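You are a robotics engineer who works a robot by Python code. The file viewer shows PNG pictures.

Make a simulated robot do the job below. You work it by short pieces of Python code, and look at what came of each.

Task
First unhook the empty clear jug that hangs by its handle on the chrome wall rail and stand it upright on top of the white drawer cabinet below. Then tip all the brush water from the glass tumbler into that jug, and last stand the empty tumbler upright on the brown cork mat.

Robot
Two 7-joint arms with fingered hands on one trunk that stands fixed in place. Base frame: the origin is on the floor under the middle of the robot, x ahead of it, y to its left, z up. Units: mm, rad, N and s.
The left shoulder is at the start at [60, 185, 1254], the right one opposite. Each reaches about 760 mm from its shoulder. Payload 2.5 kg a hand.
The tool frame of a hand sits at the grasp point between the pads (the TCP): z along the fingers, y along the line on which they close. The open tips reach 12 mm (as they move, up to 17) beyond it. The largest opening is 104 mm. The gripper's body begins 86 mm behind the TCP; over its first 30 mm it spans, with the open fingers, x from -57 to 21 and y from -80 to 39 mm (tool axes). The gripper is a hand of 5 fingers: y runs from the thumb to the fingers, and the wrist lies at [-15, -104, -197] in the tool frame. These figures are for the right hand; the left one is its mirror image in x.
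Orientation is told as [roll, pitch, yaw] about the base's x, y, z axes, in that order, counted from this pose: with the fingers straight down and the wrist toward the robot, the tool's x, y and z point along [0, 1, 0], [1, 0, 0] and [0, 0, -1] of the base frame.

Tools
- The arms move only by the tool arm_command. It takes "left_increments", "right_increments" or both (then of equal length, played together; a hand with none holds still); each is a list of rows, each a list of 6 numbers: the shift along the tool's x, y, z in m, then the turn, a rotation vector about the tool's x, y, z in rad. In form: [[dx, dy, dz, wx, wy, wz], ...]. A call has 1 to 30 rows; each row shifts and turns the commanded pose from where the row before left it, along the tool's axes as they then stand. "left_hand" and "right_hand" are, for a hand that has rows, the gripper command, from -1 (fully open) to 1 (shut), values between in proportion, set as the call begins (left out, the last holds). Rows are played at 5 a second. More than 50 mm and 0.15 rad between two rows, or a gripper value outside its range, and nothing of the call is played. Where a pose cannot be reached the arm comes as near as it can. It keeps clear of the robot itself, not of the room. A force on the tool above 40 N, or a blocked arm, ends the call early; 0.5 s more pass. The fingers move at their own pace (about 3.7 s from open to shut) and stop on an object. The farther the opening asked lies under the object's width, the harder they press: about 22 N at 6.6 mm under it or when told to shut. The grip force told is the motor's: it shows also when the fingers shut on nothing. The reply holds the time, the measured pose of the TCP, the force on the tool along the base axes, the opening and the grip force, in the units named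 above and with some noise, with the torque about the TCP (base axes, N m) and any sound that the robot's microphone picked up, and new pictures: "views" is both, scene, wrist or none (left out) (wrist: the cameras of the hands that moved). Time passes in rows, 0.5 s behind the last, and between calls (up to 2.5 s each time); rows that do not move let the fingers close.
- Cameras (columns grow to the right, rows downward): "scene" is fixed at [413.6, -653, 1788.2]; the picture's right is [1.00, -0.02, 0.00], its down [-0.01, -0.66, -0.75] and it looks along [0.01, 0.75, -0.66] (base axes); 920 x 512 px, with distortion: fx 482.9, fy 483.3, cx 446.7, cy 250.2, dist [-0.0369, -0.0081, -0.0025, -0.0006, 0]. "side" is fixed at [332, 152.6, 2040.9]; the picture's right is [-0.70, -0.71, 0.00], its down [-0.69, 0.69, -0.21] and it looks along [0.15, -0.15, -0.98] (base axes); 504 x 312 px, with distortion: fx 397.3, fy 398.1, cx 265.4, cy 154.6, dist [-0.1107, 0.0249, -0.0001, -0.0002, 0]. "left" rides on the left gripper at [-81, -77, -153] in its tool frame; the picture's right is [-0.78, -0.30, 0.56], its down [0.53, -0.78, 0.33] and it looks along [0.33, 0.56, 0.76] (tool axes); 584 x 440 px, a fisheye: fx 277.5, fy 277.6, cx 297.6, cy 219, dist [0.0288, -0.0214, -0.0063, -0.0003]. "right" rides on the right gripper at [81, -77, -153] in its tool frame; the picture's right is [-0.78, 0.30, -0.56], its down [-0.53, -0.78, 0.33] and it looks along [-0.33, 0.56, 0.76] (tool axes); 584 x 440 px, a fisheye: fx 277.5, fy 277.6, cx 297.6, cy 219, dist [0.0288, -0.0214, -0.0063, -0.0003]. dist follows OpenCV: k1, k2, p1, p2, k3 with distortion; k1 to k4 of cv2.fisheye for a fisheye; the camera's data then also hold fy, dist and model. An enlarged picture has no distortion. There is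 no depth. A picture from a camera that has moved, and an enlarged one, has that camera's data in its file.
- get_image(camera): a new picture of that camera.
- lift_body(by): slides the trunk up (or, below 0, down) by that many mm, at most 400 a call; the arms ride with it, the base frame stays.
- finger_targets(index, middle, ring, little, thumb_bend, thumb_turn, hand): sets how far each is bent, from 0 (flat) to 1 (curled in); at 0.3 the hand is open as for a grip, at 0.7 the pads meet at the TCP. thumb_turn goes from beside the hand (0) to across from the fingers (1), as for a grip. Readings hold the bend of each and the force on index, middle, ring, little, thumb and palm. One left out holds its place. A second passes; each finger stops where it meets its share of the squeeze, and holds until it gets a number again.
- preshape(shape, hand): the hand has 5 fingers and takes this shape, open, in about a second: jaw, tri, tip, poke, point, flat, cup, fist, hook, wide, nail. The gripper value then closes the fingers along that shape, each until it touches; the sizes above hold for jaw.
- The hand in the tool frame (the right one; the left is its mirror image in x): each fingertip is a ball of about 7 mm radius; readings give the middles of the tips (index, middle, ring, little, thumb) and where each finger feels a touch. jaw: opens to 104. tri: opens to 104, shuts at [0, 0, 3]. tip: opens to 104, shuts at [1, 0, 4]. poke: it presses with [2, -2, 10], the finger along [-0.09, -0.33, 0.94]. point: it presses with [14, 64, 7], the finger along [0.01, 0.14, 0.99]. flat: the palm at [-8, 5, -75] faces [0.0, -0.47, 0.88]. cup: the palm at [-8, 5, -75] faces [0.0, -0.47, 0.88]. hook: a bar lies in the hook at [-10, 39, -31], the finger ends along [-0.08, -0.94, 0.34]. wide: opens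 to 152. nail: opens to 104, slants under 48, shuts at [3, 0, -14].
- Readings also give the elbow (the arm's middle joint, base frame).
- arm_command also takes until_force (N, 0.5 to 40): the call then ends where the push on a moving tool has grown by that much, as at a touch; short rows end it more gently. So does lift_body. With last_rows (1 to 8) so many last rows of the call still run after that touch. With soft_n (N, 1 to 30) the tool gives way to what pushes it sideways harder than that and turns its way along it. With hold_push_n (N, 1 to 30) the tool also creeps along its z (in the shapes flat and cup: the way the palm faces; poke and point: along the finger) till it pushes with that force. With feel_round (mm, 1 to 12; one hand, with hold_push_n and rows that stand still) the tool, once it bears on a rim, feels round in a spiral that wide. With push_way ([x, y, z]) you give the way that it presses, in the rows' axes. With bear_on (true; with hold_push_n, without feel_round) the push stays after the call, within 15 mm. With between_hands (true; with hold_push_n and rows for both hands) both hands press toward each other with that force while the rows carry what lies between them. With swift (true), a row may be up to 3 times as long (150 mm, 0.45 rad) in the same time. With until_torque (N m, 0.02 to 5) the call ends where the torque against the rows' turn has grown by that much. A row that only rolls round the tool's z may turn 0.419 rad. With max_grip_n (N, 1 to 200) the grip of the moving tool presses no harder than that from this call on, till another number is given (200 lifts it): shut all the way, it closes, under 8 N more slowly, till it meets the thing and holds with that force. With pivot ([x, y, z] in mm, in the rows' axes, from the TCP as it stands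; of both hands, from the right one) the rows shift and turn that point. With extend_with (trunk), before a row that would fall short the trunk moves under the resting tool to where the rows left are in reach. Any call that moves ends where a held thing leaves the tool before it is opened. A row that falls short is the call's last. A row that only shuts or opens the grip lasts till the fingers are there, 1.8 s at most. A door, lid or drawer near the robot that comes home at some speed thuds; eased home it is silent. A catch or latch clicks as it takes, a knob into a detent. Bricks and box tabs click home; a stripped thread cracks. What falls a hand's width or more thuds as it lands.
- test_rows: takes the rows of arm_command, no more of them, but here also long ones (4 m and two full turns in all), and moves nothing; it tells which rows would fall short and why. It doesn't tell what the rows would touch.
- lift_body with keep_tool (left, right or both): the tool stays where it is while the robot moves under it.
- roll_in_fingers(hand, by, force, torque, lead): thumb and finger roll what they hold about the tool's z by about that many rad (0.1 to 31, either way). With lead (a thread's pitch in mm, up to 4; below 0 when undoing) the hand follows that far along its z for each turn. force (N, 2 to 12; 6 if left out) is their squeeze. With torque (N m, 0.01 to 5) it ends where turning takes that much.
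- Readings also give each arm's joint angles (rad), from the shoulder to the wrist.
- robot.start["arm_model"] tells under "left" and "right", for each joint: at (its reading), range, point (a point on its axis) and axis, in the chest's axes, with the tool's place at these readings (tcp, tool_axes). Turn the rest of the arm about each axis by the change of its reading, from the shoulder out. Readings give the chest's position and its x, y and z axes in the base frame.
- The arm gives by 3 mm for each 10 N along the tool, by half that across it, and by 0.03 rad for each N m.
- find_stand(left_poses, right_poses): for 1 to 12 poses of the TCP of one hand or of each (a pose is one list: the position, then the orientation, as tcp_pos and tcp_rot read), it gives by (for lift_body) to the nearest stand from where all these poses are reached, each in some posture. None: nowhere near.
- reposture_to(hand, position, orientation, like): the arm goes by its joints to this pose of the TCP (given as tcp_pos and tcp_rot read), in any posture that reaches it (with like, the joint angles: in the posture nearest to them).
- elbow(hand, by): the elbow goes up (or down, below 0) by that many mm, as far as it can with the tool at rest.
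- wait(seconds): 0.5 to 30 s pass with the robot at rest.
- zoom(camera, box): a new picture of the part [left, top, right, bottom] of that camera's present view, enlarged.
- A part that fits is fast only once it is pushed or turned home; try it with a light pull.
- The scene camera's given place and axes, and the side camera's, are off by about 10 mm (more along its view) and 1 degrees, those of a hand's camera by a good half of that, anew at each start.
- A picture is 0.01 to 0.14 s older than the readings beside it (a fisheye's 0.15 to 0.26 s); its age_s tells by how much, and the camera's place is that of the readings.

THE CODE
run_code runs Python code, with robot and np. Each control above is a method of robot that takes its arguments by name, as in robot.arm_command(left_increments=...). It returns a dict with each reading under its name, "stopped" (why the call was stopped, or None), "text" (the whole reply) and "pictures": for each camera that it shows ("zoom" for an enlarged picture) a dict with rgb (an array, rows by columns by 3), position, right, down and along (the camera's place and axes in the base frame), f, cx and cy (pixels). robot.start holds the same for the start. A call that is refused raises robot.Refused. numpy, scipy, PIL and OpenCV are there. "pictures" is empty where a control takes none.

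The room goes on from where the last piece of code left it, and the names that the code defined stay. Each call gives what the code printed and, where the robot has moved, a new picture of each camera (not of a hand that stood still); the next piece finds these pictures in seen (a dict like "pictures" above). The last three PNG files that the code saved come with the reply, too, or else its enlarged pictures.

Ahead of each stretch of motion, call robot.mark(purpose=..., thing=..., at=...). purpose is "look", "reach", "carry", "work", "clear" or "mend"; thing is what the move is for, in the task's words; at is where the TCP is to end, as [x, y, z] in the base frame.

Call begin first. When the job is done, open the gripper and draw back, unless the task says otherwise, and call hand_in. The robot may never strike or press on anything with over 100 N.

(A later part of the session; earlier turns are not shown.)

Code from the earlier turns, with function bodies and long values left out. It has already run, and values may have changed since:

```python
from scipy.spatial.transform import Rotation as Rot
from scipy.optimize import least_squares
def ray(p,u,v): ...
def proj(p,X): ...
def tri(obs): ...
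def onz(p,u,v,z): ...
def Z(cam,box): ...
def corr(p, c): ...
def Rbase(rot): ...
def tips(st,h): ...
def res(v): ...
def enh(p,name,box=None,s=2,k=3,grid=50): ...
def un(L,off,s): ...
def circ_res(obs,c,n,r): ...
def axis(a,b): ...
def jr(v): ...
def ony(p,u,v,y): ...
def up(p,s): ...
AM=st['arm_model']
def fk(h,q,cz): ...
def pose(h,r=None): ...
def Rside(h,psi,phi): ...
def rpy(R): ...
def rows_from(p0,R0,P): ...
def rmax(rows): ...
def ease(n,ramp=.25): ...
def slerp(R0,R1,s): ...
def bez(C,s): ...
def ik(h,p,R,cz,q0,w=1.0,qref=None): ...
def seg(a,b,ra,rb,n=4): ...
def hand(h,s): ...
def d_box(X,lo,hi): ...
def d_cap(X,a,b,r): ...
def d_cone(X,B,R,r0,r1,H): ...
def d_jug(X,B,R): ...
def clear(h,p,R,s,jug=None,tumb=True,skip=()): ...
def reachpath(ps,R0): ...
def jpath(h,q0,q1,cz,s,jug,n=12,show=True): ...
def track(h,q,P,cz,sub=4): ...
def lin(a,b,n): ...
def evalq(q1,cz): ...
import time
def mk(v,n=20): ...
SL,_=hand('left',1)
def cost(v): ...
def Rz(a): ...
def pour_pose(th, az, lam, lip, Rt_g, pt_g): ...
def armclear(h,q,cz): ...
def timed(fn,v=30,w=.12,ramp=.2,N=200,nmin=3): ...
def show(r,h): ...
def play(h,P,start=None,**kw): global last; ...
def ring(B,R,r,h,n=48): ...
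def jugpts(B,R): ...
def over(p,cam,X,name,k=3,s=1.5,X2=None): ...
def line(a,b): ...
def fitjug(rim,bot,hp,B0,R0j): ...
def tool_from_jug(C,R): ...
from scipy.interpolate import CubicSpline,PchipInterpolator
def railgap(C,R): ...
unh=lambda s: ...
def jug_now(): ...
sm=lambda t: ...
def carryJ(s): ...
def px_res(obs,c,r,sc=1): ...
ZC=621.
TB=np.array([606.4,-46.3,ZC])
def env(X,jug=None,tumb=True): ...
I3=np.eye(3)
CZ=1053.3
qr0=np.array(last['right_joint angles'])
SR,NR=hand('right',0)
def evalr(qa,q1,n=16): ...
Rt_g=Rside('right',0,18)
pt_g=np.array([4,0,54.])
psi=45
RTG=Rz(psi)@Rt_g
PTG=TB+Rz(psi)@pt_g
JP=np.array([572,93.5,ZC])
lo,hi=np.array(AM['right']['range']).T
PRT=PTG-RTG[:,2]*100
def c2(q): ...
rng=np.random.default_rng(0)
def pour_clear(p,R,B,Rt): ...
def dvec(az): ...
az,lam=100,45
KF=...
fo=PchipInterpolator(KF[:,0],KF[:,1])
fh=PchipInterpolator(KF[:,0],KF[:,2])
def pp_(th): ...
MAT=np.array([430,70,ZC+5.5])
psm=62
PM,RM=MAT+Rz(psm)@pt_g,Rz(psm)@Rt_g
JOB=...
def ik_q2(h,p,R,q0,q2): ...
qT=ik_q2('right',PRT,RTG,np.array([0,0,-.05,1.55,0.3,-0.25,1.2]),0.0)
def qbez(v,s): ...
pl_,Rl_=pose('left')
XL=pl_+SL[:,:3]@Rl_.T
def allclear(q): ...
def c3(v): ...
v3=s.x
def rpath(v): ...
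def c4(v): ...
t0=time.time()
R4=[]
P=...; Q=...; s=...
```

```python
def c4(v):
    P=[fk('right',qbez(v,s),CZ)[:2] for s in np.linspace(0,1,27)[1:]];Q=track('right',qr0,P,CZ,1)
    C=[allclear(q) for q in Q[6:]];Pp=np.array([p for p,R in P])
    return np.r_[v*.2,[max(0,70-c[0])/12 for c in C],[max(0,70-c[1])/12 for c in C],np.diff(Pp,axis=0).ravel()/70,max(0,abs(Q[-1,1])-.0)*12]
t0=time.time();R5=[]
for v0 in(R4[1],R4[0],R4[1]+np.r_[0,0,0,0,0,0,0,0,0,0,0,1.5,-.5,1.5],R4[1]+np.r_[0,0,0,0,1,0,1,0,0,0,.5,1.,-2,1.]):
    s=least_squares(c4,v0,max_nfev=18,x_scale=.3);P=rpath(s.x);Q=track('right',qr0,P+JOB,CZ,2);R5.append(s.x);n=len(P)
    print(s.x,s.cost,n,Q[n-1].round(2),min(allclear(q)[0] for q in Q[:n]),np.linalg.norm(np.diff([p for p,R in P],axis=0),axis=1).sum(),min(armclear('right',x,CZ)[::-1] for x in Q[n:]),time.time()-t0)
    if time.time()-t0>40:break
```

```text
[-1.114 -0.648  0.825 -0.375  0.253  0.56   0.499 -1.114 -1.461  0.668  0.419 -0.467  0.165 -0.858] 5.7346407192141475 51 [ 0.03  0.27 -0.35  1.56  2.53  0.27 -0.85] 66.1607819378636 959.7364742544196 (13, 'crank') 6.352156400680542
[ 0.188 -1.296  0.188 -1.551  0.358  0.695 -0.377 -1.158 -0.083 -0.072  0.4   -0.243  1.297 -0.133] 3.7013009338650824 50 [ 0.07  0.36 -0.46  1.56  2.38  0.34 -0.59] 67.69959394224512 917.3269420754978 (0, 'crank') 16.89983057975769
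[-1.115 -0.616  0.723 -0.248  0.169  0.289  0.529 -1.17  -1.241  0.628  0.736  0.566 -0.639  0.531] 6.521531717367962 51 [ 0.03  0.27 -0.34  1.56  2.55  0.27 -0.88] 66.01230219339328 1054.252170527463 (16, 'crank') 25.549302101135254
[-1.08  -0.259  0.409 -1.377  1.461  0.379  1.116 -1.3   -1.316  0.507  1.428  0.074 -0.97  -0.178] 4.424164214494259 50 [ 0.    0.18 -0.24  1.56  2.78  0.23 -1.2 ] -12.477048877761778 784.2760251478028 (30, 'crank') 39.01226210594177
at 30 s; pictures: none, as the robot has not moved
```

```python
def stage2(p,R):
    return lambda s:(bez([p,p+(PRT-p)*.4,PRT-RTG[:,2]*60+[0,0,40],PRT],s),slerp(R,RTG,1-(1-s)**1.3))
def c5(qm):
    p,R=fk('right',qm,CZ)[:2];f=stage2(p,R);P=[f(s) for s in np.linspace(0,1,13)[1:]];Q=track('right',qm,P,CZ,2)
    Q1=[qr0*(1-t)+qm*t for t in np.linspace(0,1,13)[1:]];C=[allclear(q) for q in list(Q1)+list(Q)];Pp=np.array([c[2] for c in C])
    dl=d_cap(Pp[:12],pose('right')[0],p,0)
    return np.r_[[max(0,75-c[0])/10 for c in C],[max(0,80-c[1])/10 for c in C],np.diff(Pp,axis=0).ravel()/70,np.maximum(0,dl-165)/8,(Q[-1,1]+.02)*8,max(0,Rot.from_matrix(R.T@RTG).magnitude()-2.7)*10,max(0,-.15-qm[1])*10,max(0,p[2]-30-Pp[:12,2].min())/5]
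t0=time.time();R6=[]
for q0 in([0.4,0.1,-.5,1.9,0.2,0.8,-0.9],[0.5,0.0,-.4,2.0,0.0,0.3,-0.3],[0.3,0.0,-.7,1.7,0.7,1.2,-1.0],[0.3,0.1,-.1,2.2,0.6,-.6,0.5]):
    s=least_squares(c5,q0,bounds=(lo,hi),max_nfev=20,x_scale=.3);qm=s.x;R6.append(qm);p,R=fk('right',qm,CZ)[:2]
    P=timed(stage2(p,R),v=35,w=.14);n=len(P);Q=track('right',qm,P+JOB,CZ,3);dl,mx,bd=evalr(qr0,qm,30)
    print(qm.round(2),round(s.cost,2),p.round(),n,Q[n-1].round(2),'st1',dl.max().round(),mx.min().round(),bd.min().round(),'st2',round(min(allclear(q)[0] for q in Q[:n])),min(armclear('right',x,CZ)[::-1] for x in Q[n:]),round(time.time()-t0))
```

```text
[ 0.37 -0.13 -0.44  1.52 -0.21  0.78  0.52] 3.75 [ 478.   86. 1053.] 20 [-0.03 -0.   -0.04  1.56  0.34 -0.22  1.03] st1 151.0 66.0 83.0 st2 81 (59, 'cab') 7
[ 0.44 -0.11 -0.45  1.45 -0.2   1.05  0.56] 3.53 [ 440.   77. 1075.] 22 [-0.03 -0.01 -0.04  1.56  0.35 -0.22  1.01] st1 115.0 66.0 83.0 st2 81 (59, 'cab') 13
[ 0.32 -0.14 -0.44  1.22  0.14  1.75  1.06] 2.87 [ 360.  -29. 1007.] 21 [-0.03 -0.02 -0.02  1.56  0.4  -0.23  0.94] st1 134.0 65.0 68.0 st2 75 (59, 'cab') 21
[-0.08 -0.23 -0.91  1.43  0.68  0.93 -0.45] 7.77 [402. 154. 865.] 15 [ 0.04  0.31 -0.39  1.56  2.47  0.29 -0.75] st1 161.0 68.0 49.0 st2 73 (8, 'crank') 28
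at 30 s; pictures: none, as the robot has not moved
```

```python
for k in(1,2):
    qm=R6[k];print('cand',k)
    for t in np.linspace(0,1,11):
        q=qr0*(1-t)+qm*t;c=allclear(q);p,R,Pj,_=fk('right',q,CZ);print(round(t,1),c[2].round(),round(c[0]),c[3],round(c[1]),clear('right',p,R,0,(JP,I3))[0],Pj[3].round(),Pj[5].round())
    p,R=fk('right',qm,CZ)[:2];P=timed(stage2(p,R),v=35,w=.14);Q=track('right',qm,P,CZ,3)
    for q in Q[::2]:
        c=allclear(q);print(q.round(2),c[2].round(),round(c[0]),c[3],round(c[1]),fk('right',q,CZ)[2][3].round())
```

```text
cand 1
0.0 [ 415. -156. 1236.] 179 rail 121 ('rail', (178.8, 'index')) [ 224. -310. 1229.] [ 310. -172. 1433.]
0.1 [ 426.  -79. 1186.] 135 rail 165 ('rail', (135.4, 'middle')) [ 260. -295. 1200.] [ 360. -145. 1389.]
0.2 [ 416.   -9. 1145.] 128 rail 205 ('rail', (128.3, 'middle')) [ 290. -279. 1163.] [ 401. -121. 1338.]
0.3 [ 395.   50. 1121.] 146 rail 196 ('rail', (145.8, 'palm')) [ 311. -262. 1119.] [ 432. -100. 1283.]
0.4 [ 373.   94. 1113.] 135 rail 194 ('rail', (135.2, 'cam')) [ 324. -246. 1071.] [ 455.  -81. 1225.]
0.5 [ 358.  123. 1117.] 74 rail 170 ('rail', (74.0, 'cam')) [ 326. -229. 1021.] [ 468.  -66. 1166.]
0.6 [ 355.  136. 1125.] 82 rail 141 ('rail', (81.9, 'cam')) [ 317. -213.  971.] [ 473.  -53. 1106.]
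0.7 [ 366.  137. 1129.] 76 crank 140 ('rail', (125.8, 'wrist')) [ 298. -196.  924.] [ 470.  -44. 1047.]
0.8 [ 386.  126. 1125.] 77 crank 159 ('jug', (158.6, 'cam')) [ 269. -180.  881.] [459. -37. 989.]
0.9 [ 413.  106. 1107.] 98 crank 194 ('rail', (160.8, 'thumb')) [ 233. -163.  846.] [441. -32. 934.]
1.0 [ 440.   77. 1075.] 133 crank 166 ('jug', (136.6, 'wrist')) [ 190. -147.  818.] [415. -30. 880.]
[ 0.42 -0.11 -0.45  1.45 -0.2   1.04  0.56] [ 441.   76. 1071.] 135 crank 164 [ 186. -147.  817.]
[ 0.33 -0.1  -0.43  1.49 -0.15  0.99  0.58] [ 447.   62. 1047.] 138 jug 153 [ 164. -148.  806.]
[ 0.2  -0.09 -0.4   1.54 -0.09  0.92  0.62] [ 457.   40. 1009.] 151 jug 139 [ 131. -152.  794.]
[ 0.08 -0.08 -0.36  1.59 -0.02  0.83  0.67] [466.  16. 971.] 140 mat 130 [ 101. -157.  787.]
[-0.01 -0.06 -0.32  1.64  0.05  0.73  0.73] [474. -10. 932.] 130 jug 125 [  76. -164.  784.]
[-0.09 -0.03 -0.27  1.67  0.11  0.6   0.78] [483. -37. 893.] 111 jug 126 [  56. -171.  783.]
[-0.14 -0.01 -0.22  1.7   0.18  0.46  0.84] [492. -62. 853.] 103 jug 132 [  43. -179.  783.]
[-0.16  0.02 -0.17  1.71  0.25  0.29  0.9 ] [502. -86. 814.] 107 jug 145 [  37. -187.  784.]
[-0.15  0.04 -0.11  1.7   0.31  0.1   0.96] [ 513. -106.  774.] 116 tumb 167 [  40. -194.  784.]
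[-0.1   0.04 -0.07  1.65  0.35 -0.1   1.  ] [ 526. -117.  736.] 99 tumb 198 [  53. -194.  783.]
[-0.04  0.   -0.04  1.58  0.35 -0.22  1.01] [ 539. -113.  710.] 84 tumb 211 [  70. -185.  783.]
cand 2
0.0 [ 415. -156. 1236.] 179 rail 121 ('rail', (178.8, 'index')) [ 224. -310. 1229.] [ 310. -172. 1433.]
0.1 [ 416.  -86. 1178.] 141 rail 172 ('rail', (140.8, 'middle')) [ 262. -294. 1198.] [ 367. -148. 1387.]
0.2 [ 400.  -26. 1133.] 145 rail 195 ('rail', (145.3, 'middle')) [ 293. -277. 1158.] [ 415. -126. 1332.]
0.3 [ 376.   21. 1104.] 157 rail 190 ('rail', (156.9, 'palm')) [ 314. -260. 1111.] [ 453. -107. 1270.]
0.4 [ 352.   54. 1089.] 84 rail 176 ('rail', (83.8, 'cam')) [ 325. -243. 1060.] [ 480.  -89. 1203.]
0.5 [ 334.   73. 1083.] 74 rail 132 ('rail', (74.1, 'cam')) [ 324. -225. 1006.] [ 496.  -74. 1132.]
0.6 [ 325.   77. 1082.] 86 crank 110 ('rail', (94.0, 'wrist')) [ 311. -208.  954.] [ 500.  -60. 1059.]
0.7 [ 325.   69. 1079.] 73 crank 112 ('rail', (143.3, 'wrist')) [ 287. -190.  906.] [491. -49. 986.]
0.8 [ 334.   48. 1070.] 84 crank 126 ('jug', (138.9, 'wrist')) [ 253. -172.  864.] [471. -39. 915.]
0.9 [ 348.   14. 1047.] 103 jug 156 ('jug', (102.5, 'wrist')) [ 211. -155.  830.] [439. -30. 848.]
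1.0 [ 360.  -29. 1007.] 109 jug 159 ('jug', (108.6, 'wrist')) [ 162. -138.  807.] [395. -23. 786.]
[ 0.31 -0.14 -0.44  1.22  0.14  1.74  1.06] [ 362.  -29. 1004.] 111 jug 159 [ 160. -139.  806.]
[ 0.23 -0.11 -0.43  1.24  0.17  1.65  1.08] [374. -36. 983.] 91 mat 155 [ 140. -148.  797.]
[ 0.13 -0.06 -0.42  1.29  0.22  1.5   1.09] [394. -47. 951.] 75 mat 149 [ 113. -162.  789.]
[ 0.03  0.   -0.4   1.36  0.27  1.33  1.1 ] [413. -61. 918.] 81 mat 143 [  87. -177.  784.]
[-0.05  0.06 -0.37  1.42  0.32  1.14  1.11] [433. -75. 885.] 77 cab 138 [  65. -193.  783.]
[-0.12  0.11 -0.33  1.5   0.37  0.92  1.1 ] [452. -90. 851.] 78 cab 136 [  48. -207.  784.]
[-0.16  0.14 -0.28  1.56  0.43  0.67  1.09] [ 472. -103.  818.] 89 cab 139 [  38. -218.  786.]
[-0.17  0.15 -0.22  1.61  0.48  0.4   1.05] [ 492. -114.  784.] 106 cab 153 [  35. -222.  786.]
[-0.14  0.11 -0.13  1.63  0.5   0.11  1.  ] [ 513. -121.  750.] 111 tumb 180 [  43. -213.  785.]
[-0.07  0.02 -0.04  1.6   0.44 -0.16  0.95] [ 533. -118.  720.] 92 tumb 207 [  61. -191.  783.]
[-0.03 -0.02 -0.02  1.56  0.4  -0.23  0.94] [ 542. -111.  706.] 81 tumb 214 [  73. -178.  783.]
at 30 s; pictures: none, as the robot has not moved
```

```python
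qm=R6[1];p,R=fk('right',qm,CZ)[:2]
robot.mark(purpose='reach',thing='glass tumbler',at=[round(x) for x in PTG])
last=robot.reposture_to(hand='right',position=[float(x) for x in p],orientation=[float(x) for x in rpy(R)],like=[float(x) for x in qm]);show(last,'right')
qn_=np.array(last['right_joint angles']);print(qn_-qm)
if last['stopped'] is None and np.abs(qn_-qm).max()<.15:
    P=timed(stage2(*pose('right')),v=35,w=.14);Q=track('right',qn_,P+JOB,CZ,3);print(Q[len(P)-1],min(armclear('right',x,CZ)[::-1] for x in Q))
    t=robot.test_rows(right_increments=rows_from(*pose('right'),P))['text'];print(t)
    if t.startswith('every'):play('right',P)
```

```text
Traceback (most recent call last):
  File "code45", line 4, in <module>
    last=robot.reposture_to(hand='right',position=[float(x) for x in p],orientation=[float(x) for x in rpy(R)],like=[float(x) for x in qm]);show(last,'right')
Refused: it found no way there; nothing moved
at 30 s; pictures: scene, side
```

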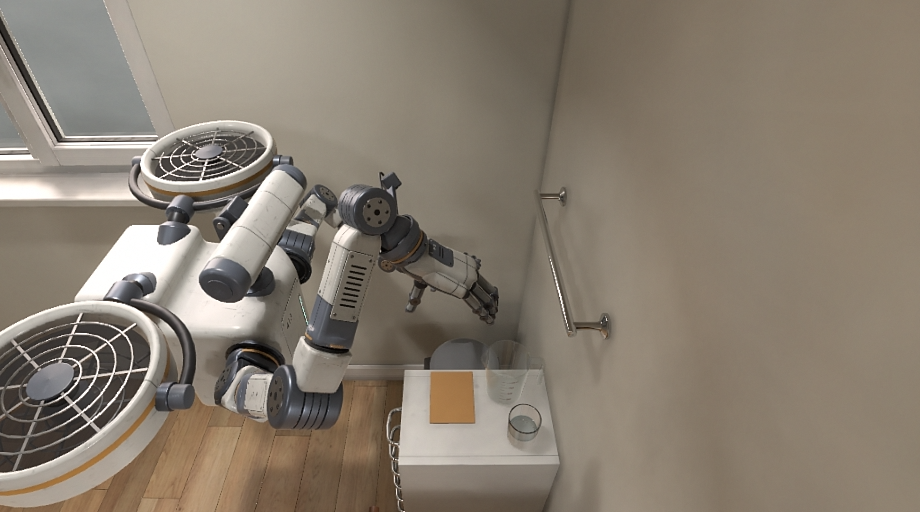

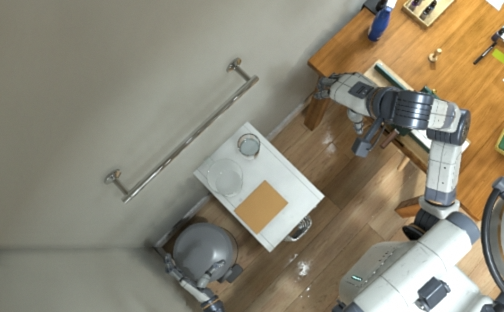

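```python
def test(h,P,start=None):
    return robot.test_rows(**{h+'_increments':rows_from(*(start or pose(h)),P)})['text'].split('\n')[0][:260]
P=[fk('right',qr0*(1-t)+qm*t,CZ)[:2] for t in np.linspace(0,1,15)[1:]];f=stage2(*P[-1]);P+=[f(s) for s in np.linspace(0,1,11)[1:]]
print(test('right',P));print(track('right',qr0,P,CZ).round(2))
for v in R4:
    P=[fk('right',qbez(v,s),CZ)[:2] for s in np.linspace(0,1,21)[1:]]+[JOB[i] for i in(2,5,9,13,16,19)]
    print(test('right',P))
print(track('right',qr0,P,CZ).round(2))
```

```text
every row is in reach
[[ 2.24  0.51 -1.19  1.26 -1.47  1.93 -2.22]
 [ 2.11  0.47 -1.16  1.27 -1.36  1.85 -2.01]
 [ 1.99  0.43 -1.13  1.29 -1.24  1.76 -1.8 ]
 [ 1.87  0.39 -1.11  1.3  -1.11  1.68 -1.6 ]
 [ 1.76  0.36 -1.09  1.32 -0.98  1.59 -1.41]
 [ 1.64  0.33 -1.08  1.33 -0.84  1.5  -1.22]
 [ 1.53  0.31 -1.07  1.35 -0.69  1.41 -1.05]
 [ 1.42  0.29 -1.06  1.36 -0.53  1.34 -0.88]
 [ 1.31  0.27 -1.05  1.38 -0.36  1.27 -0.72]
 [ 1.19  0.25 -1.04  1.39 -0.19  1.21 -0.56]
 [ 1.08  0.24 -1.03  1.4  -0.01  1.17 -0.41]
 [ 0.96  0.23 -1.02  1.42  0.18  1.14 -0.26]
 [ 0.84  0.22 -1.    1.43  0.36  1.13 -0.11]
 [ 0.72  0.22 -0.99  1.45  0.55  1.13  0.06]
 [ 0.56  0.26 -0.96  1.52  0.66  1.09  0.06]
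 [ 0.42  0.3  -0.93  1.58  0.79  1.05  0.08]
 [ 0.3   0.36 -0.89  1.63  0.92  1.    0.1 ]
 [ 0.2   0.41 -0.84  1.67  1.06  0.93  0.13]
 [ 0.12  0.46 -0.78  1.7   1.22  0.84  0.15]
 [ 0.07  0.49 -0.72  1.71  1.39  0.73  0.14]
 [ 0.05  0.51 -0.66  1.7   1.58  0.62  0.09]
 [ 0.05  0.51 -0.62  1.67  1.82  0.52 -0.03]
 [ 0.1   0.53 -0.64  1.63  2.09  0.48 -0.18]
 [ 0.18  0.52 -0.7   1.56  2.26  0.48 -0.26]]
every row is in reach
every row is in reach
[[ 2.15  0.45 -1.17  1.21 -1.37  1.91 -2.21]
 [ 1.94  0.36 -1.12  1.2  -1.16  1.81 -2.03]
 [ 1.74  0.29 -1.07  1.2  -0.97  1.69 -1.89]
 [ 1.54  0.23 -1.02  1.21 -0.78  1.58 -1.78]
 [ 1.35  0.17 -0.97  1.23 -0.59  1.47 -1.7 ]
 [ 1.17  0.12 -0.92  1.26 -0.42  1.37 -1.63]
 [ 1.    0.08 -0.86  1.3  -0.25  1.27 -1.58]
 [ 0.83  0.04 -0.8   1.34 -0.08  1.19 -1.53]
 [ 0.68  0.01 -0.74  1.38  0.07  1.11 -1.48]
 [ 0.53 -0.03 -0.67  1.43  0.23  1.03 -1.43]
 [ 0.4  -0.05 -0.61  1.47  0.37  0.96 -1.37]
 [ 0.28 -0.08 -0.56  1.51  0.52  0.89 -1.3 ]
 [ 0.18 -0.09 -0.5   1.55  0.66  0.82 -1.22]
 [ 0.09 -0.1  -0.45  1.58  0.81  0.74 -1.13]
 [ 0.03 -0.1  -0.4   1.61  0.95  0.65 -1.02]
 [-0.02 -0.09 -0.35  1.62  1.1   0.55 -0.9 ]
 [-0.05 -0.08 -0.3   1.63  1.26  0.43 -0.78]
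 [-0.07 -0.09 -0.2   1.62  1.47  0.25 -0.72]
 [-0.04  0.02 -0.21  1.6   2.09  0.2  -0.96]
 [ 0.03  0.27 -0.34  1.56  2.54  0.27 -0.86]
 [ 0.28 -0.17 -0.04  1.03  2.16  0.01 -0.93]
 [ 0.41  0.33 -0.7   1.42  2.75  0.37 -0.83]
 [ 0.67  0.33 -0.99  1.65  2.79  0.96 -1.28]
 [ 0.84  0.21 -1.21  1.58  2.67  1.25 -1.67]
 [ 0.92  0.06 -1.38  1.42  2.57  1.37 -1.93]
 [ 0.98 -0.11 -1.55  1.19  2.51  1.44 -2.19]]
at 30 s; pictures: scene, side
```

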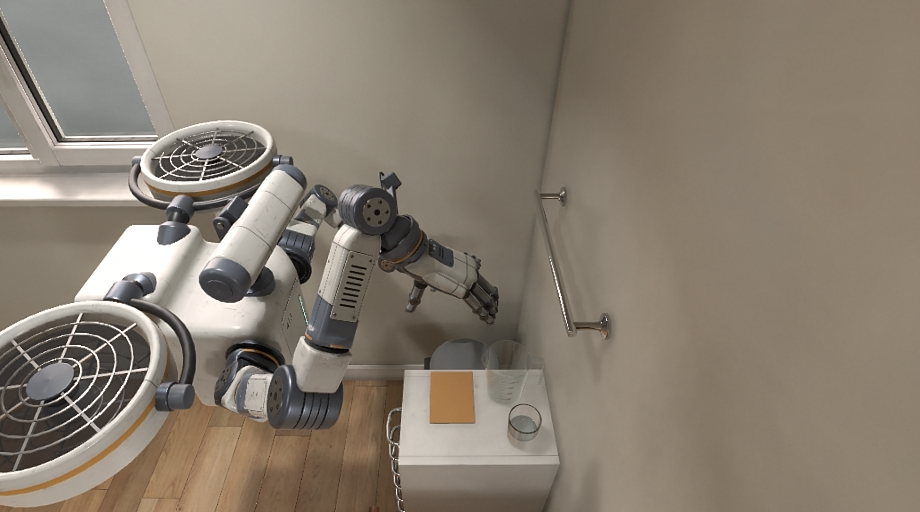

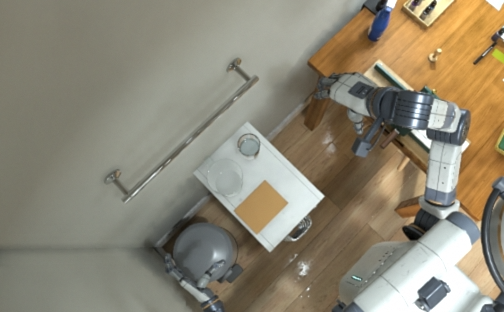

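```python
JOBs=JOB[:20]
def score(v,full=False):
    P=[fk('right',qbez(v,s),CZ)[:2] for s in np.r_[np.linspace(0,.6,15)[1:],np.linspace(.6,1,21)[1:]]];n=len(P);Q=track('right',qr0,P,CZ,2)
    C=[allclear(q) for q in Q[6::2]];Pp=np.array([p for p,R in P]);L=np.linalg.norm(np.diff(Pp,axis=0),axis=1).sum()
    a,b=min(c[0] for c in C),min(c[1] for c in C);st_=np.abs(np.diff(Q[13:],axis=0)).max()
    sc=max(0,68-a)/10+max(0,70-b)/10+L/500+max(0,abs(Q[-1,1]+.02)-.08)*15+max(0,st_-.25)*3+max(0,-.25-Q[:,1].min())*10
    return (sc,Q[-1].round(2),round(a),round(b),round(L),round(st_,2),Q[:,1].min().round(2)) if full else sc
t0=time.time();pool=[]
while time.time()-t0<25:
    v=R4[1]+np.r_[rng.normal(0,.15,7),rng.normal(0,.3,4),rng.uniform(0,2.5),rng.uniform(-2.5,0),rng.uniform(-.5,1.5)]+np.r_[np.zeros(8),rng.uniform(0,1),np.zeros(5)]
    pool.append((score(v),v))
pool.sort(key=lambda x:x[0]);print(len(pool))
while time.time()-t0<55:
    v=pool[rng.integers(4)][1]+rng.normal(0,.1,14);pool.append((score(v),v));pool.sort(key=lambda x:x[0])
for sc,v in pool[:6]:print(score(v,True))
```

```text
335
(np.float64(3.739917272373168), array([-0.  ,  0.17, -0.23,  1.56,  2.81,  0.22, -1.25]), 72, 106, 1027, np.float64(0.23), np.float64(-0.22))
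(np.float64(3.993318250972657), array([ 0.  ,  0.18, -0.24,  1.56,  2.78,  0.22, -1.21]), 79, 79, 1086, np.float64(0.17), np.float64(-0.21))
(np.float64(4.02132580083629), array([ 0.  ,  0.19, -0.25,  1.56,  2.75,  0.23, -1.16]), 73, 117, 1019, np.float64(0.17), np.float64(-0.16))
(np.float64(4.149150297228743), array([-0.01,  0.16, -0.21,  1.56,  2.86,  0.22, -1.32]), 70, 81, 1116, np.float64(0.23), np.float64(-0.29))
(np.float64(4.167630925812775), array([ 0.  ,  0.2 , -0.26,  1.56,  2.74,  0.23, -1.15]), 85, 100, 1067, np.float64(0.22), np.float64(-0.24))
(np.float64(4.315384192877181), array([ 0.  ,  0.19, -0.24,  1.56,  2.77,  0.23, -1.19]), 67, 99, 1171, np.float64(0.14), np.float64(-0.24))
at 30 s; pictures: none, as the robot has not moved
```

```python
def setup(psi_,phi_,az_,lam_,psm_=58):
    global Rt_g,RTG,PTG,PRT,az,lam,PM,RM,JOB,qT,psi,psm
    psi,az,lam,psm=psi_,az_,lam_,psm_
    Rt_g=Rside('right',0,phi_);RTG=Rz(psi)@Rt_g;PTG=TB+Rz(psi)@pt_g;PRT=PTG-RTG[:,2]*100
    PM,RM=MAT+Rz(psm)@pt_g,Rz(psm)@Rt_g
    JOB=lin((PRT,RTG),(PTG,RTG),3)+lin((PTG,RTG),pp_(0)[:2],3)+[pp_(t)[:2] for t in np.linspace(10,122,14)]+[pp_(t)[:2] for t in np.linspace(112,40,8)]+lin(pp_(40)[:2],(PM+[0,-40,100],RM),6)+lin((PM+[0,-40,100],RM),(PM,RM),3)+lin((PM,RM),(PM-RM[:,2]*90+[0,0,60],RM),3)
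    qT=ik_q2('right',PRT,RTG,np.array([0,0,-.2,1.55,1.6,0.3,0.]),0.0)
for cfg in((30,18,95,50),(30,25,95,50),(25,22,90,50),(25,22,100,50),(35,25,95,50),(30,25,85,45),(20,25,90,50)):
    setup(*cfg)
    for q2 in(-.05,.12):
        q=ik_q2('right',PRT,RTG,qT,q2);Q=track('right',q,JOB,CZ,3)
        print(cfg,q.round(2),'crank',min(round((d_cap(seg(*fk('right',x,CZ)[2][[3,5]],0,0,8)[:,:3],(279,-318,858),(279,-400,858),12)-52).min()) for x in Q),'q2min',Q[:,1].min().round(2),'q5max',Q[:,4].max().round(2),'q6min',Q[:,5].min().round(2),Q[19].round(2),Q[36].round(2))
    print('     ',clear('right',PTG,RTG,0,(JP,I3))[:4],clear('right',PTG-RTG[:,2]*40,RTG,0,(JP,I3))[:3])
```

```text
(30, 18, 95, 50) [-0.08 -0.05 -0.26  1.59  2.    0.45 -0.63] crank 100 q2min -0.2 q5max 2.59 q6min 0.13 [ 0.72 -0.2  -1.21  1.1   2.06  1.28 -2.28] [-0.24 -0.12 -0.44  1.57  2.09  0.13 -0.9 ]
(30, 18, 95, 50) [-0.01  0.12 -0.45  1.59  2.04  0.62 -0.47] crank 72 q2min -0.17 q5max 2.58 q6min 0.31 [ 0.81 -0.17 -1.34  1.1   2.19  1.35 -2.23] [-0.14  0.05 -0.64  1.57  1.91  0.31 -0.51]
      [('tumb', (2.3, 'index')), ('cab', (11.5, 'little')), ('jug', (26.3, 'thumb')), ('wall', (49.1, 'index'))] [('tumb', (17.9, 'index')), ('cab', (25.2, 'little')), ('jug', (46.3, 'thumb'))]
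(30, 25, 95, 50) [-0.04 -0.05 -0.29  1.69  2.3   0.62 -1.  ] crank 116 q2min -0.3 q5max 2.73 q6min 0.36 [ 0.71 -0.3  -1.18  0.91  1.92  1.31 -2.24] [-0.19 -0.04 -0.55  1.65  2.37  0.36 -1.16]
(30, 25, 95, 50) [ 0.03  0.12 -0.46  1.69  2.31  0.76 -0.8 ] crank 85 q2min -0.27 q5max 2.69 q6min 0.5 [ 0.81 -0.27 -1.35  0.91  2.1   1.4  -2.2 ] [-0.09  0.11 -0.72  1.65  2.26  0.5  -0.86]
      [('tumb', (1.5, 'index')), ('cab', (15.6, 'little')), ('jug', (26.4, 'thumb')), ('wall', (48.7, 'index'))] [('tumb', (16.6, 'index')), ('cab', (33.8, 'little')), ('jug', (44.9, 'thumb'))]
(25, 22, 90, 50) [-0.04 -0.05 -0.37  1.62  2.04  0.69 -0.68] crank 131 q2min -0.35 q5max 2.68 q6min 0.27 [ 0.72 -0.35 -1.14  0.86  1.92  1.35 -2.24] [-0.21 -0.05 -0.52  1.62  2.27  0.27 -1.05]
(25, 22, 90, 50) [ 0.05  0.12 -0.57  1.62  2.13  0.87 -0.55] crank 94 q2min -0.32 q5max 2.61 q6min 0.44 [ 0.81 -0.32 -1.32  0.86  2.12  1.43 -2.2 ] [-0.09  0.11 -0.72  1.62  2.13  0.44 -0.7 ]
      [('tumb', (1.8, 'index')), ('cab', (13.7, 'little')), ('jug', (25.2, 'thumb')), ('wall', (53.0, 'index'))] [('tumb', (17.2, 'index')), ('cab', (29.4, 'little')), ('jug', (40.2, 'thumb'))]
(25, 22, 100, 50) [-0.04 -0.05 -0.37  1.62  2.04  0.69 -0.68] crank 66 q2min -0.17 q5max 2.79 q6min 0.4 [ 0.8  -0.14 -1.36  1.11  2.15  1.32 -2.23] [-0.12  0.07 -0.67  1.62  2.15  0.4  -0.77]
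(25, 22, 100, 50) [ 0.05  0.12 -0.57  1.62  2.13  0.87 -0.55] crank 37 q2min -0.13 q5max 2.77 q6min 0.56 [ 0.89 -0.13 -1.5   1.11  2.29  1.39 -2.17] [ 0.02  0.21 -0.88  1.62  2.13  0.57 -0.53]
      [('tumb', (1.8, 'index')), ('cab', (13.7, 'little')), ('jug', (25.2, 'thumb')), ('wall', (53.0, 'index'))] [('tumb', (17.2, 'index')), ('cab', (29.4, 'little')), ('jug', (40.2, 'thumb'))]
(35, 25, 95, 50) [-0.04 -0.05 -0.2   1.69  2.54  0.51 -1.26] crank 131 q2min -0.35 q5max 2.79 q6min 0.22 [ 0.65 -0.33 -1.06  0.91  1.78  1.25 -2.26] [-0.24 -0.12 -0.46  1.65  2.5   0.3  -1.39]
(35, 25, 95, 50) [ 0.01  0.12 -0.36  1.69  2.46  0.62 -0.99] crank 104 q2min -0.29 q5max 2.71 q6min 0.41 [ 0.75 -0.29 -1.25  0.91  2.    1.35 -2.23] [-0.15  0.02 -0.61  1.65  2.31  0.41 -1.03]
      [('tumb', (1.5, 'index')), ('cab', (15.6, 'little')), ('jug', (28.3, 'thumb')), ('wall', (44.9, 'index'))] [('tumb', (16.6, 'index')), ('cab', (34.5, 'little')), ('jug', (50.4, 'thumb'))]
(30, 25, 85, 45) [-0.04 -0.05 -0.29  1.69  2.3   0.62 -1.  ] crank 25 q2min -0.4 q5max 2.73 q6min 0.49 [ 0.82 -0.4  -1.53  0.69  2.39  1.62 -2.38] [ 0.26  0.34 -1.21  1.65  2.28  0.83 -0.41]
(30, 25, 85, 45) [ 0.03  0.12 -0.46  1.69  2.31  0.76 -0.8 ] crank 54 q2min -0.4 q5max 2.71 q6min 0.62 [ 0.89 -0.4  -1.62  0.71  2.51  1.62 -2.31] [ 0.12  0.28 -1.02  1.65  2.25  0.72 -0.55]
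      [('tumb', (1.5, 'index')), ('cab', (15.6, 'little')), ('jug', (26.4, 'thumb')), ('wall', (48.7, 'index'))] [('tumb', (16.6, 'index')), ('cab', (33.8, 'little')), ('jug', (44.9, 'thumb'))]
(20, 25, 90, 50) [ 0.02 -0.05 -0.48  1.61  2.05  0.92 -0.67] crank 118 q2min -0.39 q5max 2.7 q6min 0.43 [ 0.78 -0.39 -1.23  0.75  1.98  1.41 -2.19] [-0.14  0.04 -0.64  1.65  2.29  0.43 -0.98]
(20, 25, 90, 50) [ 0.14  0.12 -0.69  1.61  2.18  1.1  -0.54] crank 74 q2min -0.37 q5max 2.64 q6min 0.62 [ 0.87 -0.37 -1.44  0.75  2.22  1.49 -2.14] [ 0.02  0.21 -0.88  1.65  2.24  0.62 -0.67]
      [('tumb', (1.5, 'index')), ('cab', (15.6, 'little')), ('jug', (24.7, 'thumb')), ('mat', (55.4, 'wrist'))] [('tumb', (16.6, 'index')), ('cab', (32.7, 'little')), ('jug', (34.6, 'thumb'))]
at 30 s; pictures: none, as the robot has not moved
```

```python
qT_old=np.array([-0.026,0,-0.043,1.557,0.323,-0.221,1.044]);setup(30,20,95,50);print(qT)
def score(v,full=False):
    P=[fk('right',qbez(v,s),CZ)[:2] for s in np.linspace(0,1,29)[1:]];n=len(P);Q=track('right',qr0,P,CZ,2)
    C=[allclear(q) for q in Q[5:]];Pp=np.array([p for p,R in P]);L=np.linalg.norm(np.diff(Pp,axis=0),axis=1).sum()
    a,b=min(c[0] for c in C),min(c[1] for c in C)
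    sc=max(0,72-a)/10+max(0,80-b)/10+L/300+max(0,abs(Q[-1,1]-.03)-.04)*15+max(0,-.2-Q[:,1].min())*10+(v@v)*.02
    return (round(sc,2),Q[-1].round(2),round(a),round(b),round(L),Q[:,1].min().round(2)) if full else sc
v0=np.array([-.6,-.45,0,-.3,.1,-.3,.3,-.9,-.5,0,.2,-.2,-.1,-.3])
t0=time.time();pool=[(score(v0),v0)]*4;print(score(v0,True))
while time.time()-t0<50:
    v=pool[rng.integers(4)][1]+rng.normal(0,.12 if time.time()-t0<30 else .05,14);pool.append((score(v),v));pool.sort(key=lambda x:x[0])
for sc,v in pool[:3]:print(score(v,True))
vR=pool[0][1];print(vR)
```

```text
[-0.054 -0.    -0.322  1.621  2.109  0.543 -0.703]
(np.float64(8.0), array([-0.1 , -0.23, -0.1 ,  1.62,  2.16,  0.34, -1.  ]), 64, 125, 929, np.float64(-0.28))
(np.float64(2.54), array([-0.06, -0.  , -0.32,  1.62,  2.11,  0.54, -0.71]), 72, 107, 718, np.float64(-0.01))
(np.float64(2.55), array([-0.04,  0.03, -0.36,  1.62,  2.11,  0.57, -0.67]), 73, 110, 727, np.float64(-0.01))
(np.float64(2.55), array([-0.05,  0.02, -0.35,  1.62,  2.11,  0.57, -0.68]), 74, 101, 727, np.float64(-0.0))
[-1.137 -0.766  0.23  -0.982  0.405  0.132  0.558 -1.279  0.021 -0.735  0.921 -0.225  0.221 -0.754]
at 30 s; pictures: none, as the robot has not moved
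```

```python
P=rpath(vR);n=len(P);Q=track('right',qr0,P+JOB,CZ,3);print(n)
for q in list(Q[:n:3])+[Q[n-1]]:
    c=allclear(q);p,R,Pj,_=fk('right',q,CZ);X=p+SR[:,:3]@R.T
    print(q.round(2),c[2].round(),round(c[0]),c[3],'body',round(c[1]),'left',round((np.linalg.norm(X[:,None]-XL[None],axis=2)-SR[:,3:4]-SL[None,:,3]).min()),Pj[3].round())
print([armclear('right',x,CZ) for x in Q[n::3]])
print(test('right',[fk('right',qbez(vR,s),CZ)[:2] for s in np.linspace(0,1,20)[1:]]+[JOB[i] for i in(2,5,9,13,16,19,23,27,33,36)]))
```

```text
50
[ 2.34  0.54 -1.22  1.23 -1.56  2.   -2.42] [ 417. -149. 1229.] 171 rail body 128 left 570 [ 228. -308. 1227.]
[ 2.15  0.45 -1.19  1.16 -1.38  1.96 -2.31] [ 425.  -86. 1169.] 128 rail body 195 left 470 [ 266. -286. 1198.]
[ 1.94  0.36 -1.16  1.09 -1.19  1.91 -2.2 ] [ 414.  -26. 1113.] 121 rail body 209 left 371 [ 299. -263. 1155.]
[ 1.73  0.28 -1.13  1.05 -1.    1.86 -2.11] [ 390.   25. 1071.] 110 rail body 199 left 288 [ 320. -243. 1103.]
[ 1.5   0.21 -1.1   1.03 -0.8   1.81 -2.02] [ 361.   64. 1046.] 57 rail body 189 left 234 [ 328. -223. 1045.]
[ 1.27  0.14 -1.07  1.03 -0.61  1.75 -1.94] [ 337.   89. 1035.] 73 rail body 159 left 201 [ 321. -206.  984.]
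[ 1.04  0.09 -1.05  1.07 -0.41  1.69 -1.87] [ 325.  100. 1033.] 80 crank body 124 left 191 [ 299. -192.  925.]
[ 0.81  0.05 -1.02  1.13 -0.21  1.63 -1.8 ] [ 326.   97. 1031.] 76 crank body 109 left 179 [ 263. -180.  873.]
[ 0.58  0.02 -1.    1.22 -0.    1.55 -1.74] [ 340.   82. 1022.] 72 jug body 111 left 155 [ 217. -172.  833.]
[ 0.36 -0.   -0.97  1.34  0.21  1.46 -1.67] [362.  59. 999.] 89 jug body 116 left 133 [ 166. -168.  805.]
[ 0.16 -0.01 -0.95  1.47  0.43  1.36 -1.61] [384.  33. 961.] 130 mat body 121 left 136 [ 115. -167.  789.]
[-0.01 -0.   -0.91  1.61  0.67  1.23 -1.53] [404.   9. 911.] 142 mat body 125 left 152 [  71. -169.  783.]
[-0.13  0.01 -0.85  1.73  0.94  1.08 -1.43] [420.  -9. 855.] 126 jug body 119 left 171 [  39. -173.  784.]
[-0.19  0.02 -0.75  1.8   1.25  0.92 -1.3 ] [438. -20. 801.] 114 mat body 117 left 187 [  24. -177.  785.]
[-0.18  0.02 -0.62  1.8   1.57  0.77 -1.12] [462. -33. 758.] 83 mat body 131 left 210 [  27. -180.  785.]
[-0.13  0.02 -0.47  1.73  1.86  0.65 -0.92] [494. -56. 729.] 72 mat body 158 left 256 [  43. -180.  783.]
[-0.06  0.   -0.34  1.63  2.09  0.55 -0.73] [525. -87. 711.] 78 tumb body 187 left 318 [  63. -179.  783.]
[-0.05 -0.   -0.32  1.62  2.11  0.54 -0.7 ] [528. -91. 709.] 80 tumb body 190 left 325 [  65. -179.  783.]
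[('cab', 88), ('cab', 91), ('crank', 104), ('crank', 100), ('crank', 100), ('crank', 112), ('crank', 138), ('crank', 125), ('crank', 102), ('crank', 99), ('crank', 124), ('bench', 104), ('cab', 72), ('bench', 78)]
every row is in reach
at 30 s; pictures: scene, side
```

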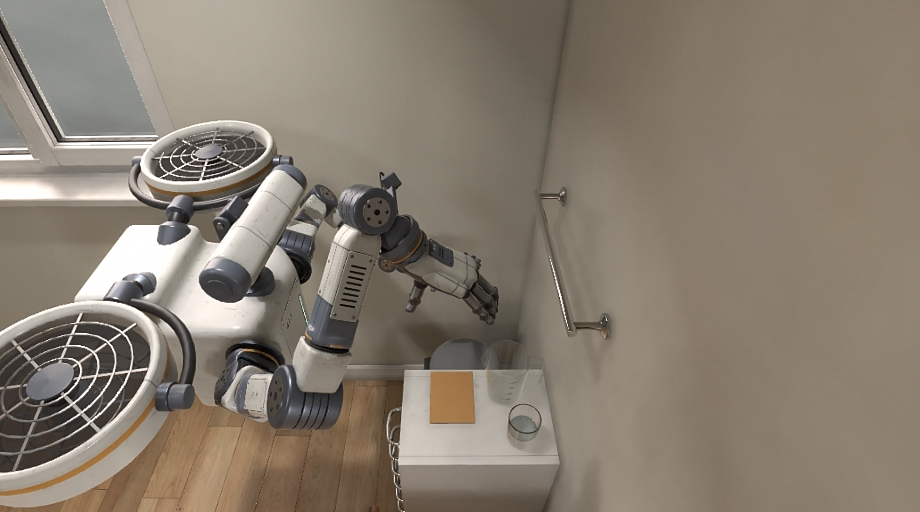

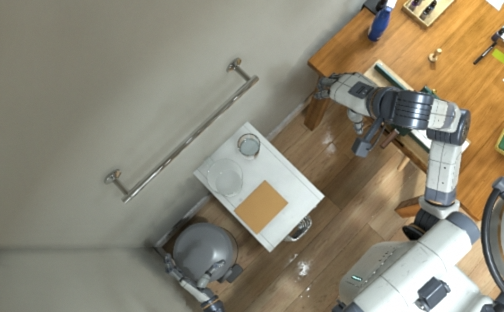

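```python
cl=[clear('right',p,R,0,(JP,I3))[0] for p,R in P];print(cl[10:17]);mn=min(c[1][0] for c in cl);print(mn)
if mn>45:
    robot.mark(purpose='reach',thing='glass tumbler',at=[round(x) for x in PTG])
    play('right',P[:26]);dq=np.array(last['right_joint angles'])-Q[25];print('dq',dq)
    if last['stopped'] is None and np.abs(dq).max()<.2:
        play('right',P[26:],start=P[25]);print('dq',np.array(last['right_joint angles'])-Q[n-1])
```

```text
[('rail', (87.4, 'wrist')), ('rail', (67.4, 'wrist')), ('rail', (56.9, 'wrist')), ('rail', (58.7, 'wrist')), ('rail', (66.7, 'cam')), ('rail', (73.3, 'cam')), ('rail', (89.0, 'cam'))]
48.3
stopped: None t 35.6 chest [-1.0, -0.3, 1053.8]
right_tcp_pos: [346.8, 73.8, 1016.1]
right_tcp_rot: [-3.127, -0.285, 2.334]
right_contact_force: [0.6, 0.6, 0.1]
right_moment: [0.0, 0.01, 0.0]
right_width: 103.7
right_finger_force: 0.1
right_shape: jaw
right_bend: [0.3, 0.3, 0.3, 0.3, 0.3, 0.97]
right_finger forces: [0.1, 0.1, 0.0, 0.0, 0.1, 0.1]
right_fingertips: [[5.9, 57.8, 3.0], [-10.6, 59.0, 3.4], [-28.3, 59.0, 0.0], [-42.5, 56.3, -18.6], [0.2, -59.3, 2.4]]
right_joint angles: [0.675, 0.094, -1.271, 1.255, 0.335, 1.574, -1.904]
right_elbow: [235.1, -190.8, 850.0]
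right joints allow a turn about the tool's z of: [0.524, -1.222]
err [-0.135 -1.451  0.346] [ 0.    -0.002  0.002]
dq [ 0.173  0.086 -0.281 -0.003  0.27   0.048 -0.189]
at 36 s; pictures: scene, right, side
```

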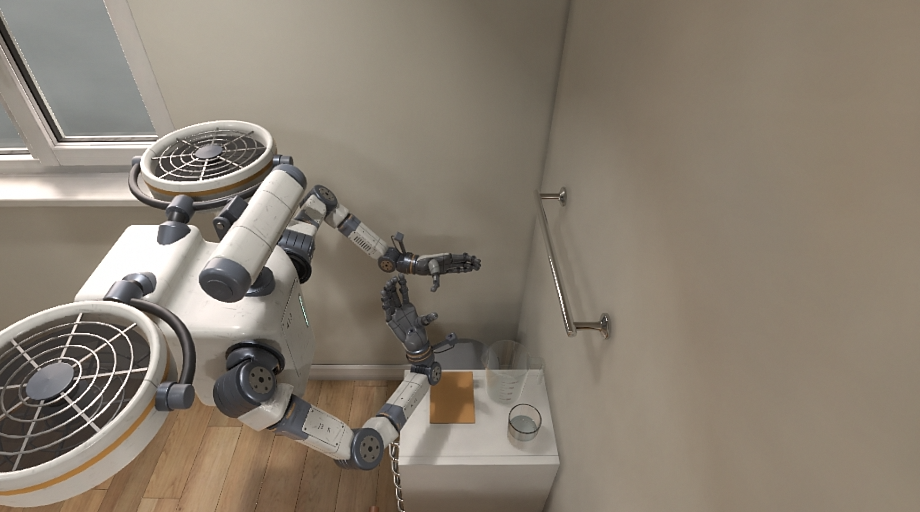

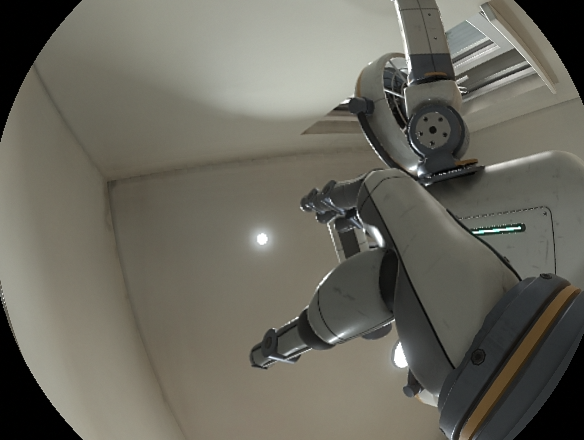

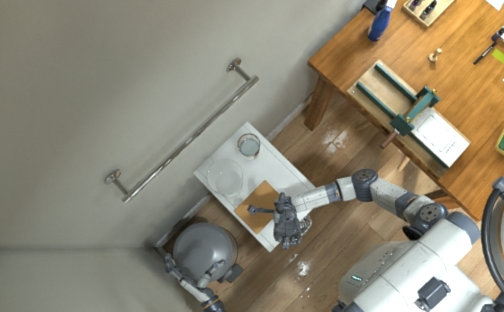

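```python
qa=np.array(last['right_joint angles']);Q=track('right',qa,P[26:]+JOB,CZ,3);print(Q[n-27],min(armclear('right',x,CZ)[::-1] for x in Q))
def qb2(v,s):return bez([qa,qa+(qT-qa)/3+v[:7],qa+(qT-qa)*2/3+v[7:],qT],s)
def score(v,full=False):
    P=[fk('right',qb2(v,s),CZ)[:2] for s in np.linspace(0,1,17)[1:]];Q=track('right',qa,P,CZ,2)
    C=[allclear(q) for q in Q];Pp=np.array([p for p,R in P]);L=np.linalg.norm(np.diff(Pp,axis=0),axis=1).sum()
    a,b=min(c[0] for c in C),min(c[1] for c in C)
    sc=max(0,70-a)/10+max(0,80-b)/10+L/300+max(0,abs(Q[-1,1]-.0)-.04)*15+max(0,-.2-Q[:,1].min())*10+(v@v)*.05
    return (round(sc,2),Q[-1].round(2),round(a),round(b),round(L),Q[:,1].min().round(2)) if full else sc
v0=np.zeros(14);t0=time.time();pool=[(score(v0),v0)]*4;print(score(v0,True))
while time.time()-t0<35:
    v=pool[rng.integers(4)][1]+rng.normal(0,.12 if time.time()-t0<20 else .05,14);pool.append((score(v),v));pool.sort(key=lambda x:x[0])
vR2=pool[0][1];print(score(vR2,True),vR2)
P2=timed(lambda s:fk('right',qb2(vR2,s),CZ)[:2],v=45,w=.144,ramp=.12);n2=len(P2);Q2=track('right',qa,P2+JOB,CZ,3);print(n2,rmax(rows_from(*pose('right'),P2)))
for q in list(Q2[:n2:2])+[Q2[n2-1]]:
    c=allclear(q);p,R,Pj,_=fk('right',q,CZ);X=p+SR[:,:3]@R.T
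    print(q.round(2),c[2].round(),clear('right',p,R,0,(JP,I3))[0],'body',round(c[1]),'left',round((np.linalg.norm(X[:,None]-XL[None],axis=2)-SR[:,3:4]-SL[None,:,3]).min()),Pj[3].round())
print(min(armclear('right',x,CZ)[::-1] for x in Q2))
```

```text
[ 0.094  0.277 -0.656  1.621  2.189  0.817 -0.422] (43, 'bench')
(np.float64(5.22), array([ 0.05,  0.21, -0.56,  1.62,  2.16,  0.75, -0.49]), 58, 141, 441, np.float64(0.09))
(np.float64(1.36), array([-0.04,  0.04, -0.36,  1.62,  2.11,  0.58, -0.66]), 73, 134, 371, np.float64(-0.12)) [-0.725 -0.113  0.123  0.082  0.068 -0.394 -0.283 -0.259 -0.892  0.673  0.267 -0.004 -0.196 -0.545]
29 (29, np.float64(20.4), np.float64(0.139))
[ 0.66  0.09 -1.27  1.26  0.35  1.56 -1.9 ] [ 350.   74. 1012.] ('jug', (69.4, 'cam')) body 119 left 145 [ 232. -191.  844.]
[ 0.58  0.08 -1.24  1.28  0.45  1.49 -1.91] [372.  73. 998.] ('jug', (69.1, 'cam')) body 129 left 141 [ 214. -188.  830.]
[ 0.48  0.06 -1.2   1.32  0.59  1.41 -1.91] [400.  69. 975.] ('jug', (82.4, 'cam')) body 144 left 139 [ 191. -182.  816.]
[ 0.39  0.03 -1.15  1.35  0.74  1.33 -1.91] [427.  60. 948.] ('jug', (101.0, 'cam')) body 159 left 138 [ 170. -174.  806.]
[ 0.31 -0.   -1.09  1.39  0.89  1.27 -1.9 ] [451.  47. 918.] ('mat', (101.9, 'cam')) body 161 left 135 [ 151. -166.  799.]
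[ 0.24 -0.04 -1.02  1.43  1.04  1.22 -1.89] [470.  30. 887.] ('jug', (97.0, 'thumb')) body 154 left 130 [ 135. -158.  794.]
[ 0.19 -0.07 -0.94  1.47  1.2   1.18 -1.85] [486.  12. 854.] ('jug', (79.9, 'thumb')) body 147 left 125 [ 122. -151.  792.]
[ 0.14 -0.09 -0.85  1.52  1.36  1.14 -1.79] [497.  -7. 823.] ('jug', (75.9, 'thumb')) body 144 left 122 [ 112. -145.  790.]
[ 0.11 -0.11 -0.77  1.56  1.51  1.12 -1.7 ] [504. -25. 796.] ('jug', (79.7, 'thumb')) body 144 left 127 [ 104. -142.  790.]
[ 0.08 -0.12 -0.68  1.6   1.65  1.09 -1.58] [509. -41. 773.] ('jug', (81.2, 'thumb')) body 148 left 145 [  97. -141.  789.]
[ 0.05 -0.11 -0.6   1.63  1.77  1.04 -1.41] [514. -55. 756.] ('tumb', (75.6, 'thumb')) body 153 left 174 [  92. -143.  788.]
[ 0.03 -0.1  -0.52  1.65  1.87  0.97 -1.21] [521. -67. 745.] ('tumb', (66.3, 'middle')) body 160 left 211 [  87. -148.  786.]
[ 0.01 -0.07 -0.45  1.66  1.96  0.85 -0.98] [529. -76. 739.] ('tumb', (57.1, 'thumb')) body 169 left 254 [  82. -158.  785.]
[-0.02 -0.01 -0.39  1.64  2.05  0.68 -0.75] [532. -85. 724.] ('tumb', (53.2, 'index')) body 182 left 301 [  74. -176.  783.]
[-0.04  0.04 -0.36  1.62  2.11  0.58 -0.66] [528. -91. 709.] ('tumb', (55.1, 'index')) body 190 left 325 [  68. -188.  783.]
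[-0.04  0.04 -0.36  1.62  2.11  0.58 -0.66] [528. -91. 709.] ('tumb', (55.1, 'index')) body 190 left 325 [  68. -188.  783.]
(65, 'cab')
at 36 s; pictures: none, as the robot has not moved
```

```python
t=test('right',P2,start=P[25]);print(t)
if t.startswith('every'):
    play('right',P2,start=P[25]);print('dq',np.array(last['right_joint angles'])-Q2[n2-1])
    H_r=Z('right',[150,170,390,410]);H_sc=Z('scene',[420,380,582,470]);H_si=Z('side',[200,115,329,195])
    X=np.vstack([jugpts(JP,I3),ring(TB,I3,40,91),ring(TB,I3,37,1)]);T=tips(last,'right')
    over(H_r,'right',X,'a.png',s=1.8,k=0,X2=T);over(H_sc,'scene',X,'b.png',s=1.4,k=0,X2=T);over(H_si,'side',X,'c.png',s=2,k=0,X2=T)
```

```text
every row is in reach
stopped: None t 41.9 chest [-1.0, -0.3, 1053.3]
right_tcp_pos: [526.8, -91.6, 709.2]
right_tcp_rot: [1.221, 0.0, -1.05]
right_contact_force: [0.0, 0.7, -0.8]
right_moment: [0.0, 0.01, 0.02]
right_width: 103.7
right_finger_force: 0.1
right_shape: jaw
right_bend: [0.3, 0.3, 0.3, 0.3, 0.3, 0.97]
right_finger forces: [0.0, 0.0, 0.0, 0.1, 0.0, 0.1]
right_fingertips: [[5.9, 57.8, 3.0], [-10.6, 59.0, 3.4], [-28.3, 59.0, 0.0], [-42.5, 56.3, -18.6], [0.2, -59.3, 2.4]]
right_joint angles: [0.089, 0.276, -0.654, 1.625, 2.185, 0.82, -0.424]
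right_elbow: [99.3, -248.3, 794.9]
right joints allow a turn about the tool's z of: [0.698, -4.189]
err [-1.684 -0.315 -0.002] [-0.     0.001 -0.003]
dq [ 0.13   0.239 -0.293  0.004  0.072  0.242  0.24 ]
at 42 s; pictures: scene, right, side, a.png, b.png, c.png
```

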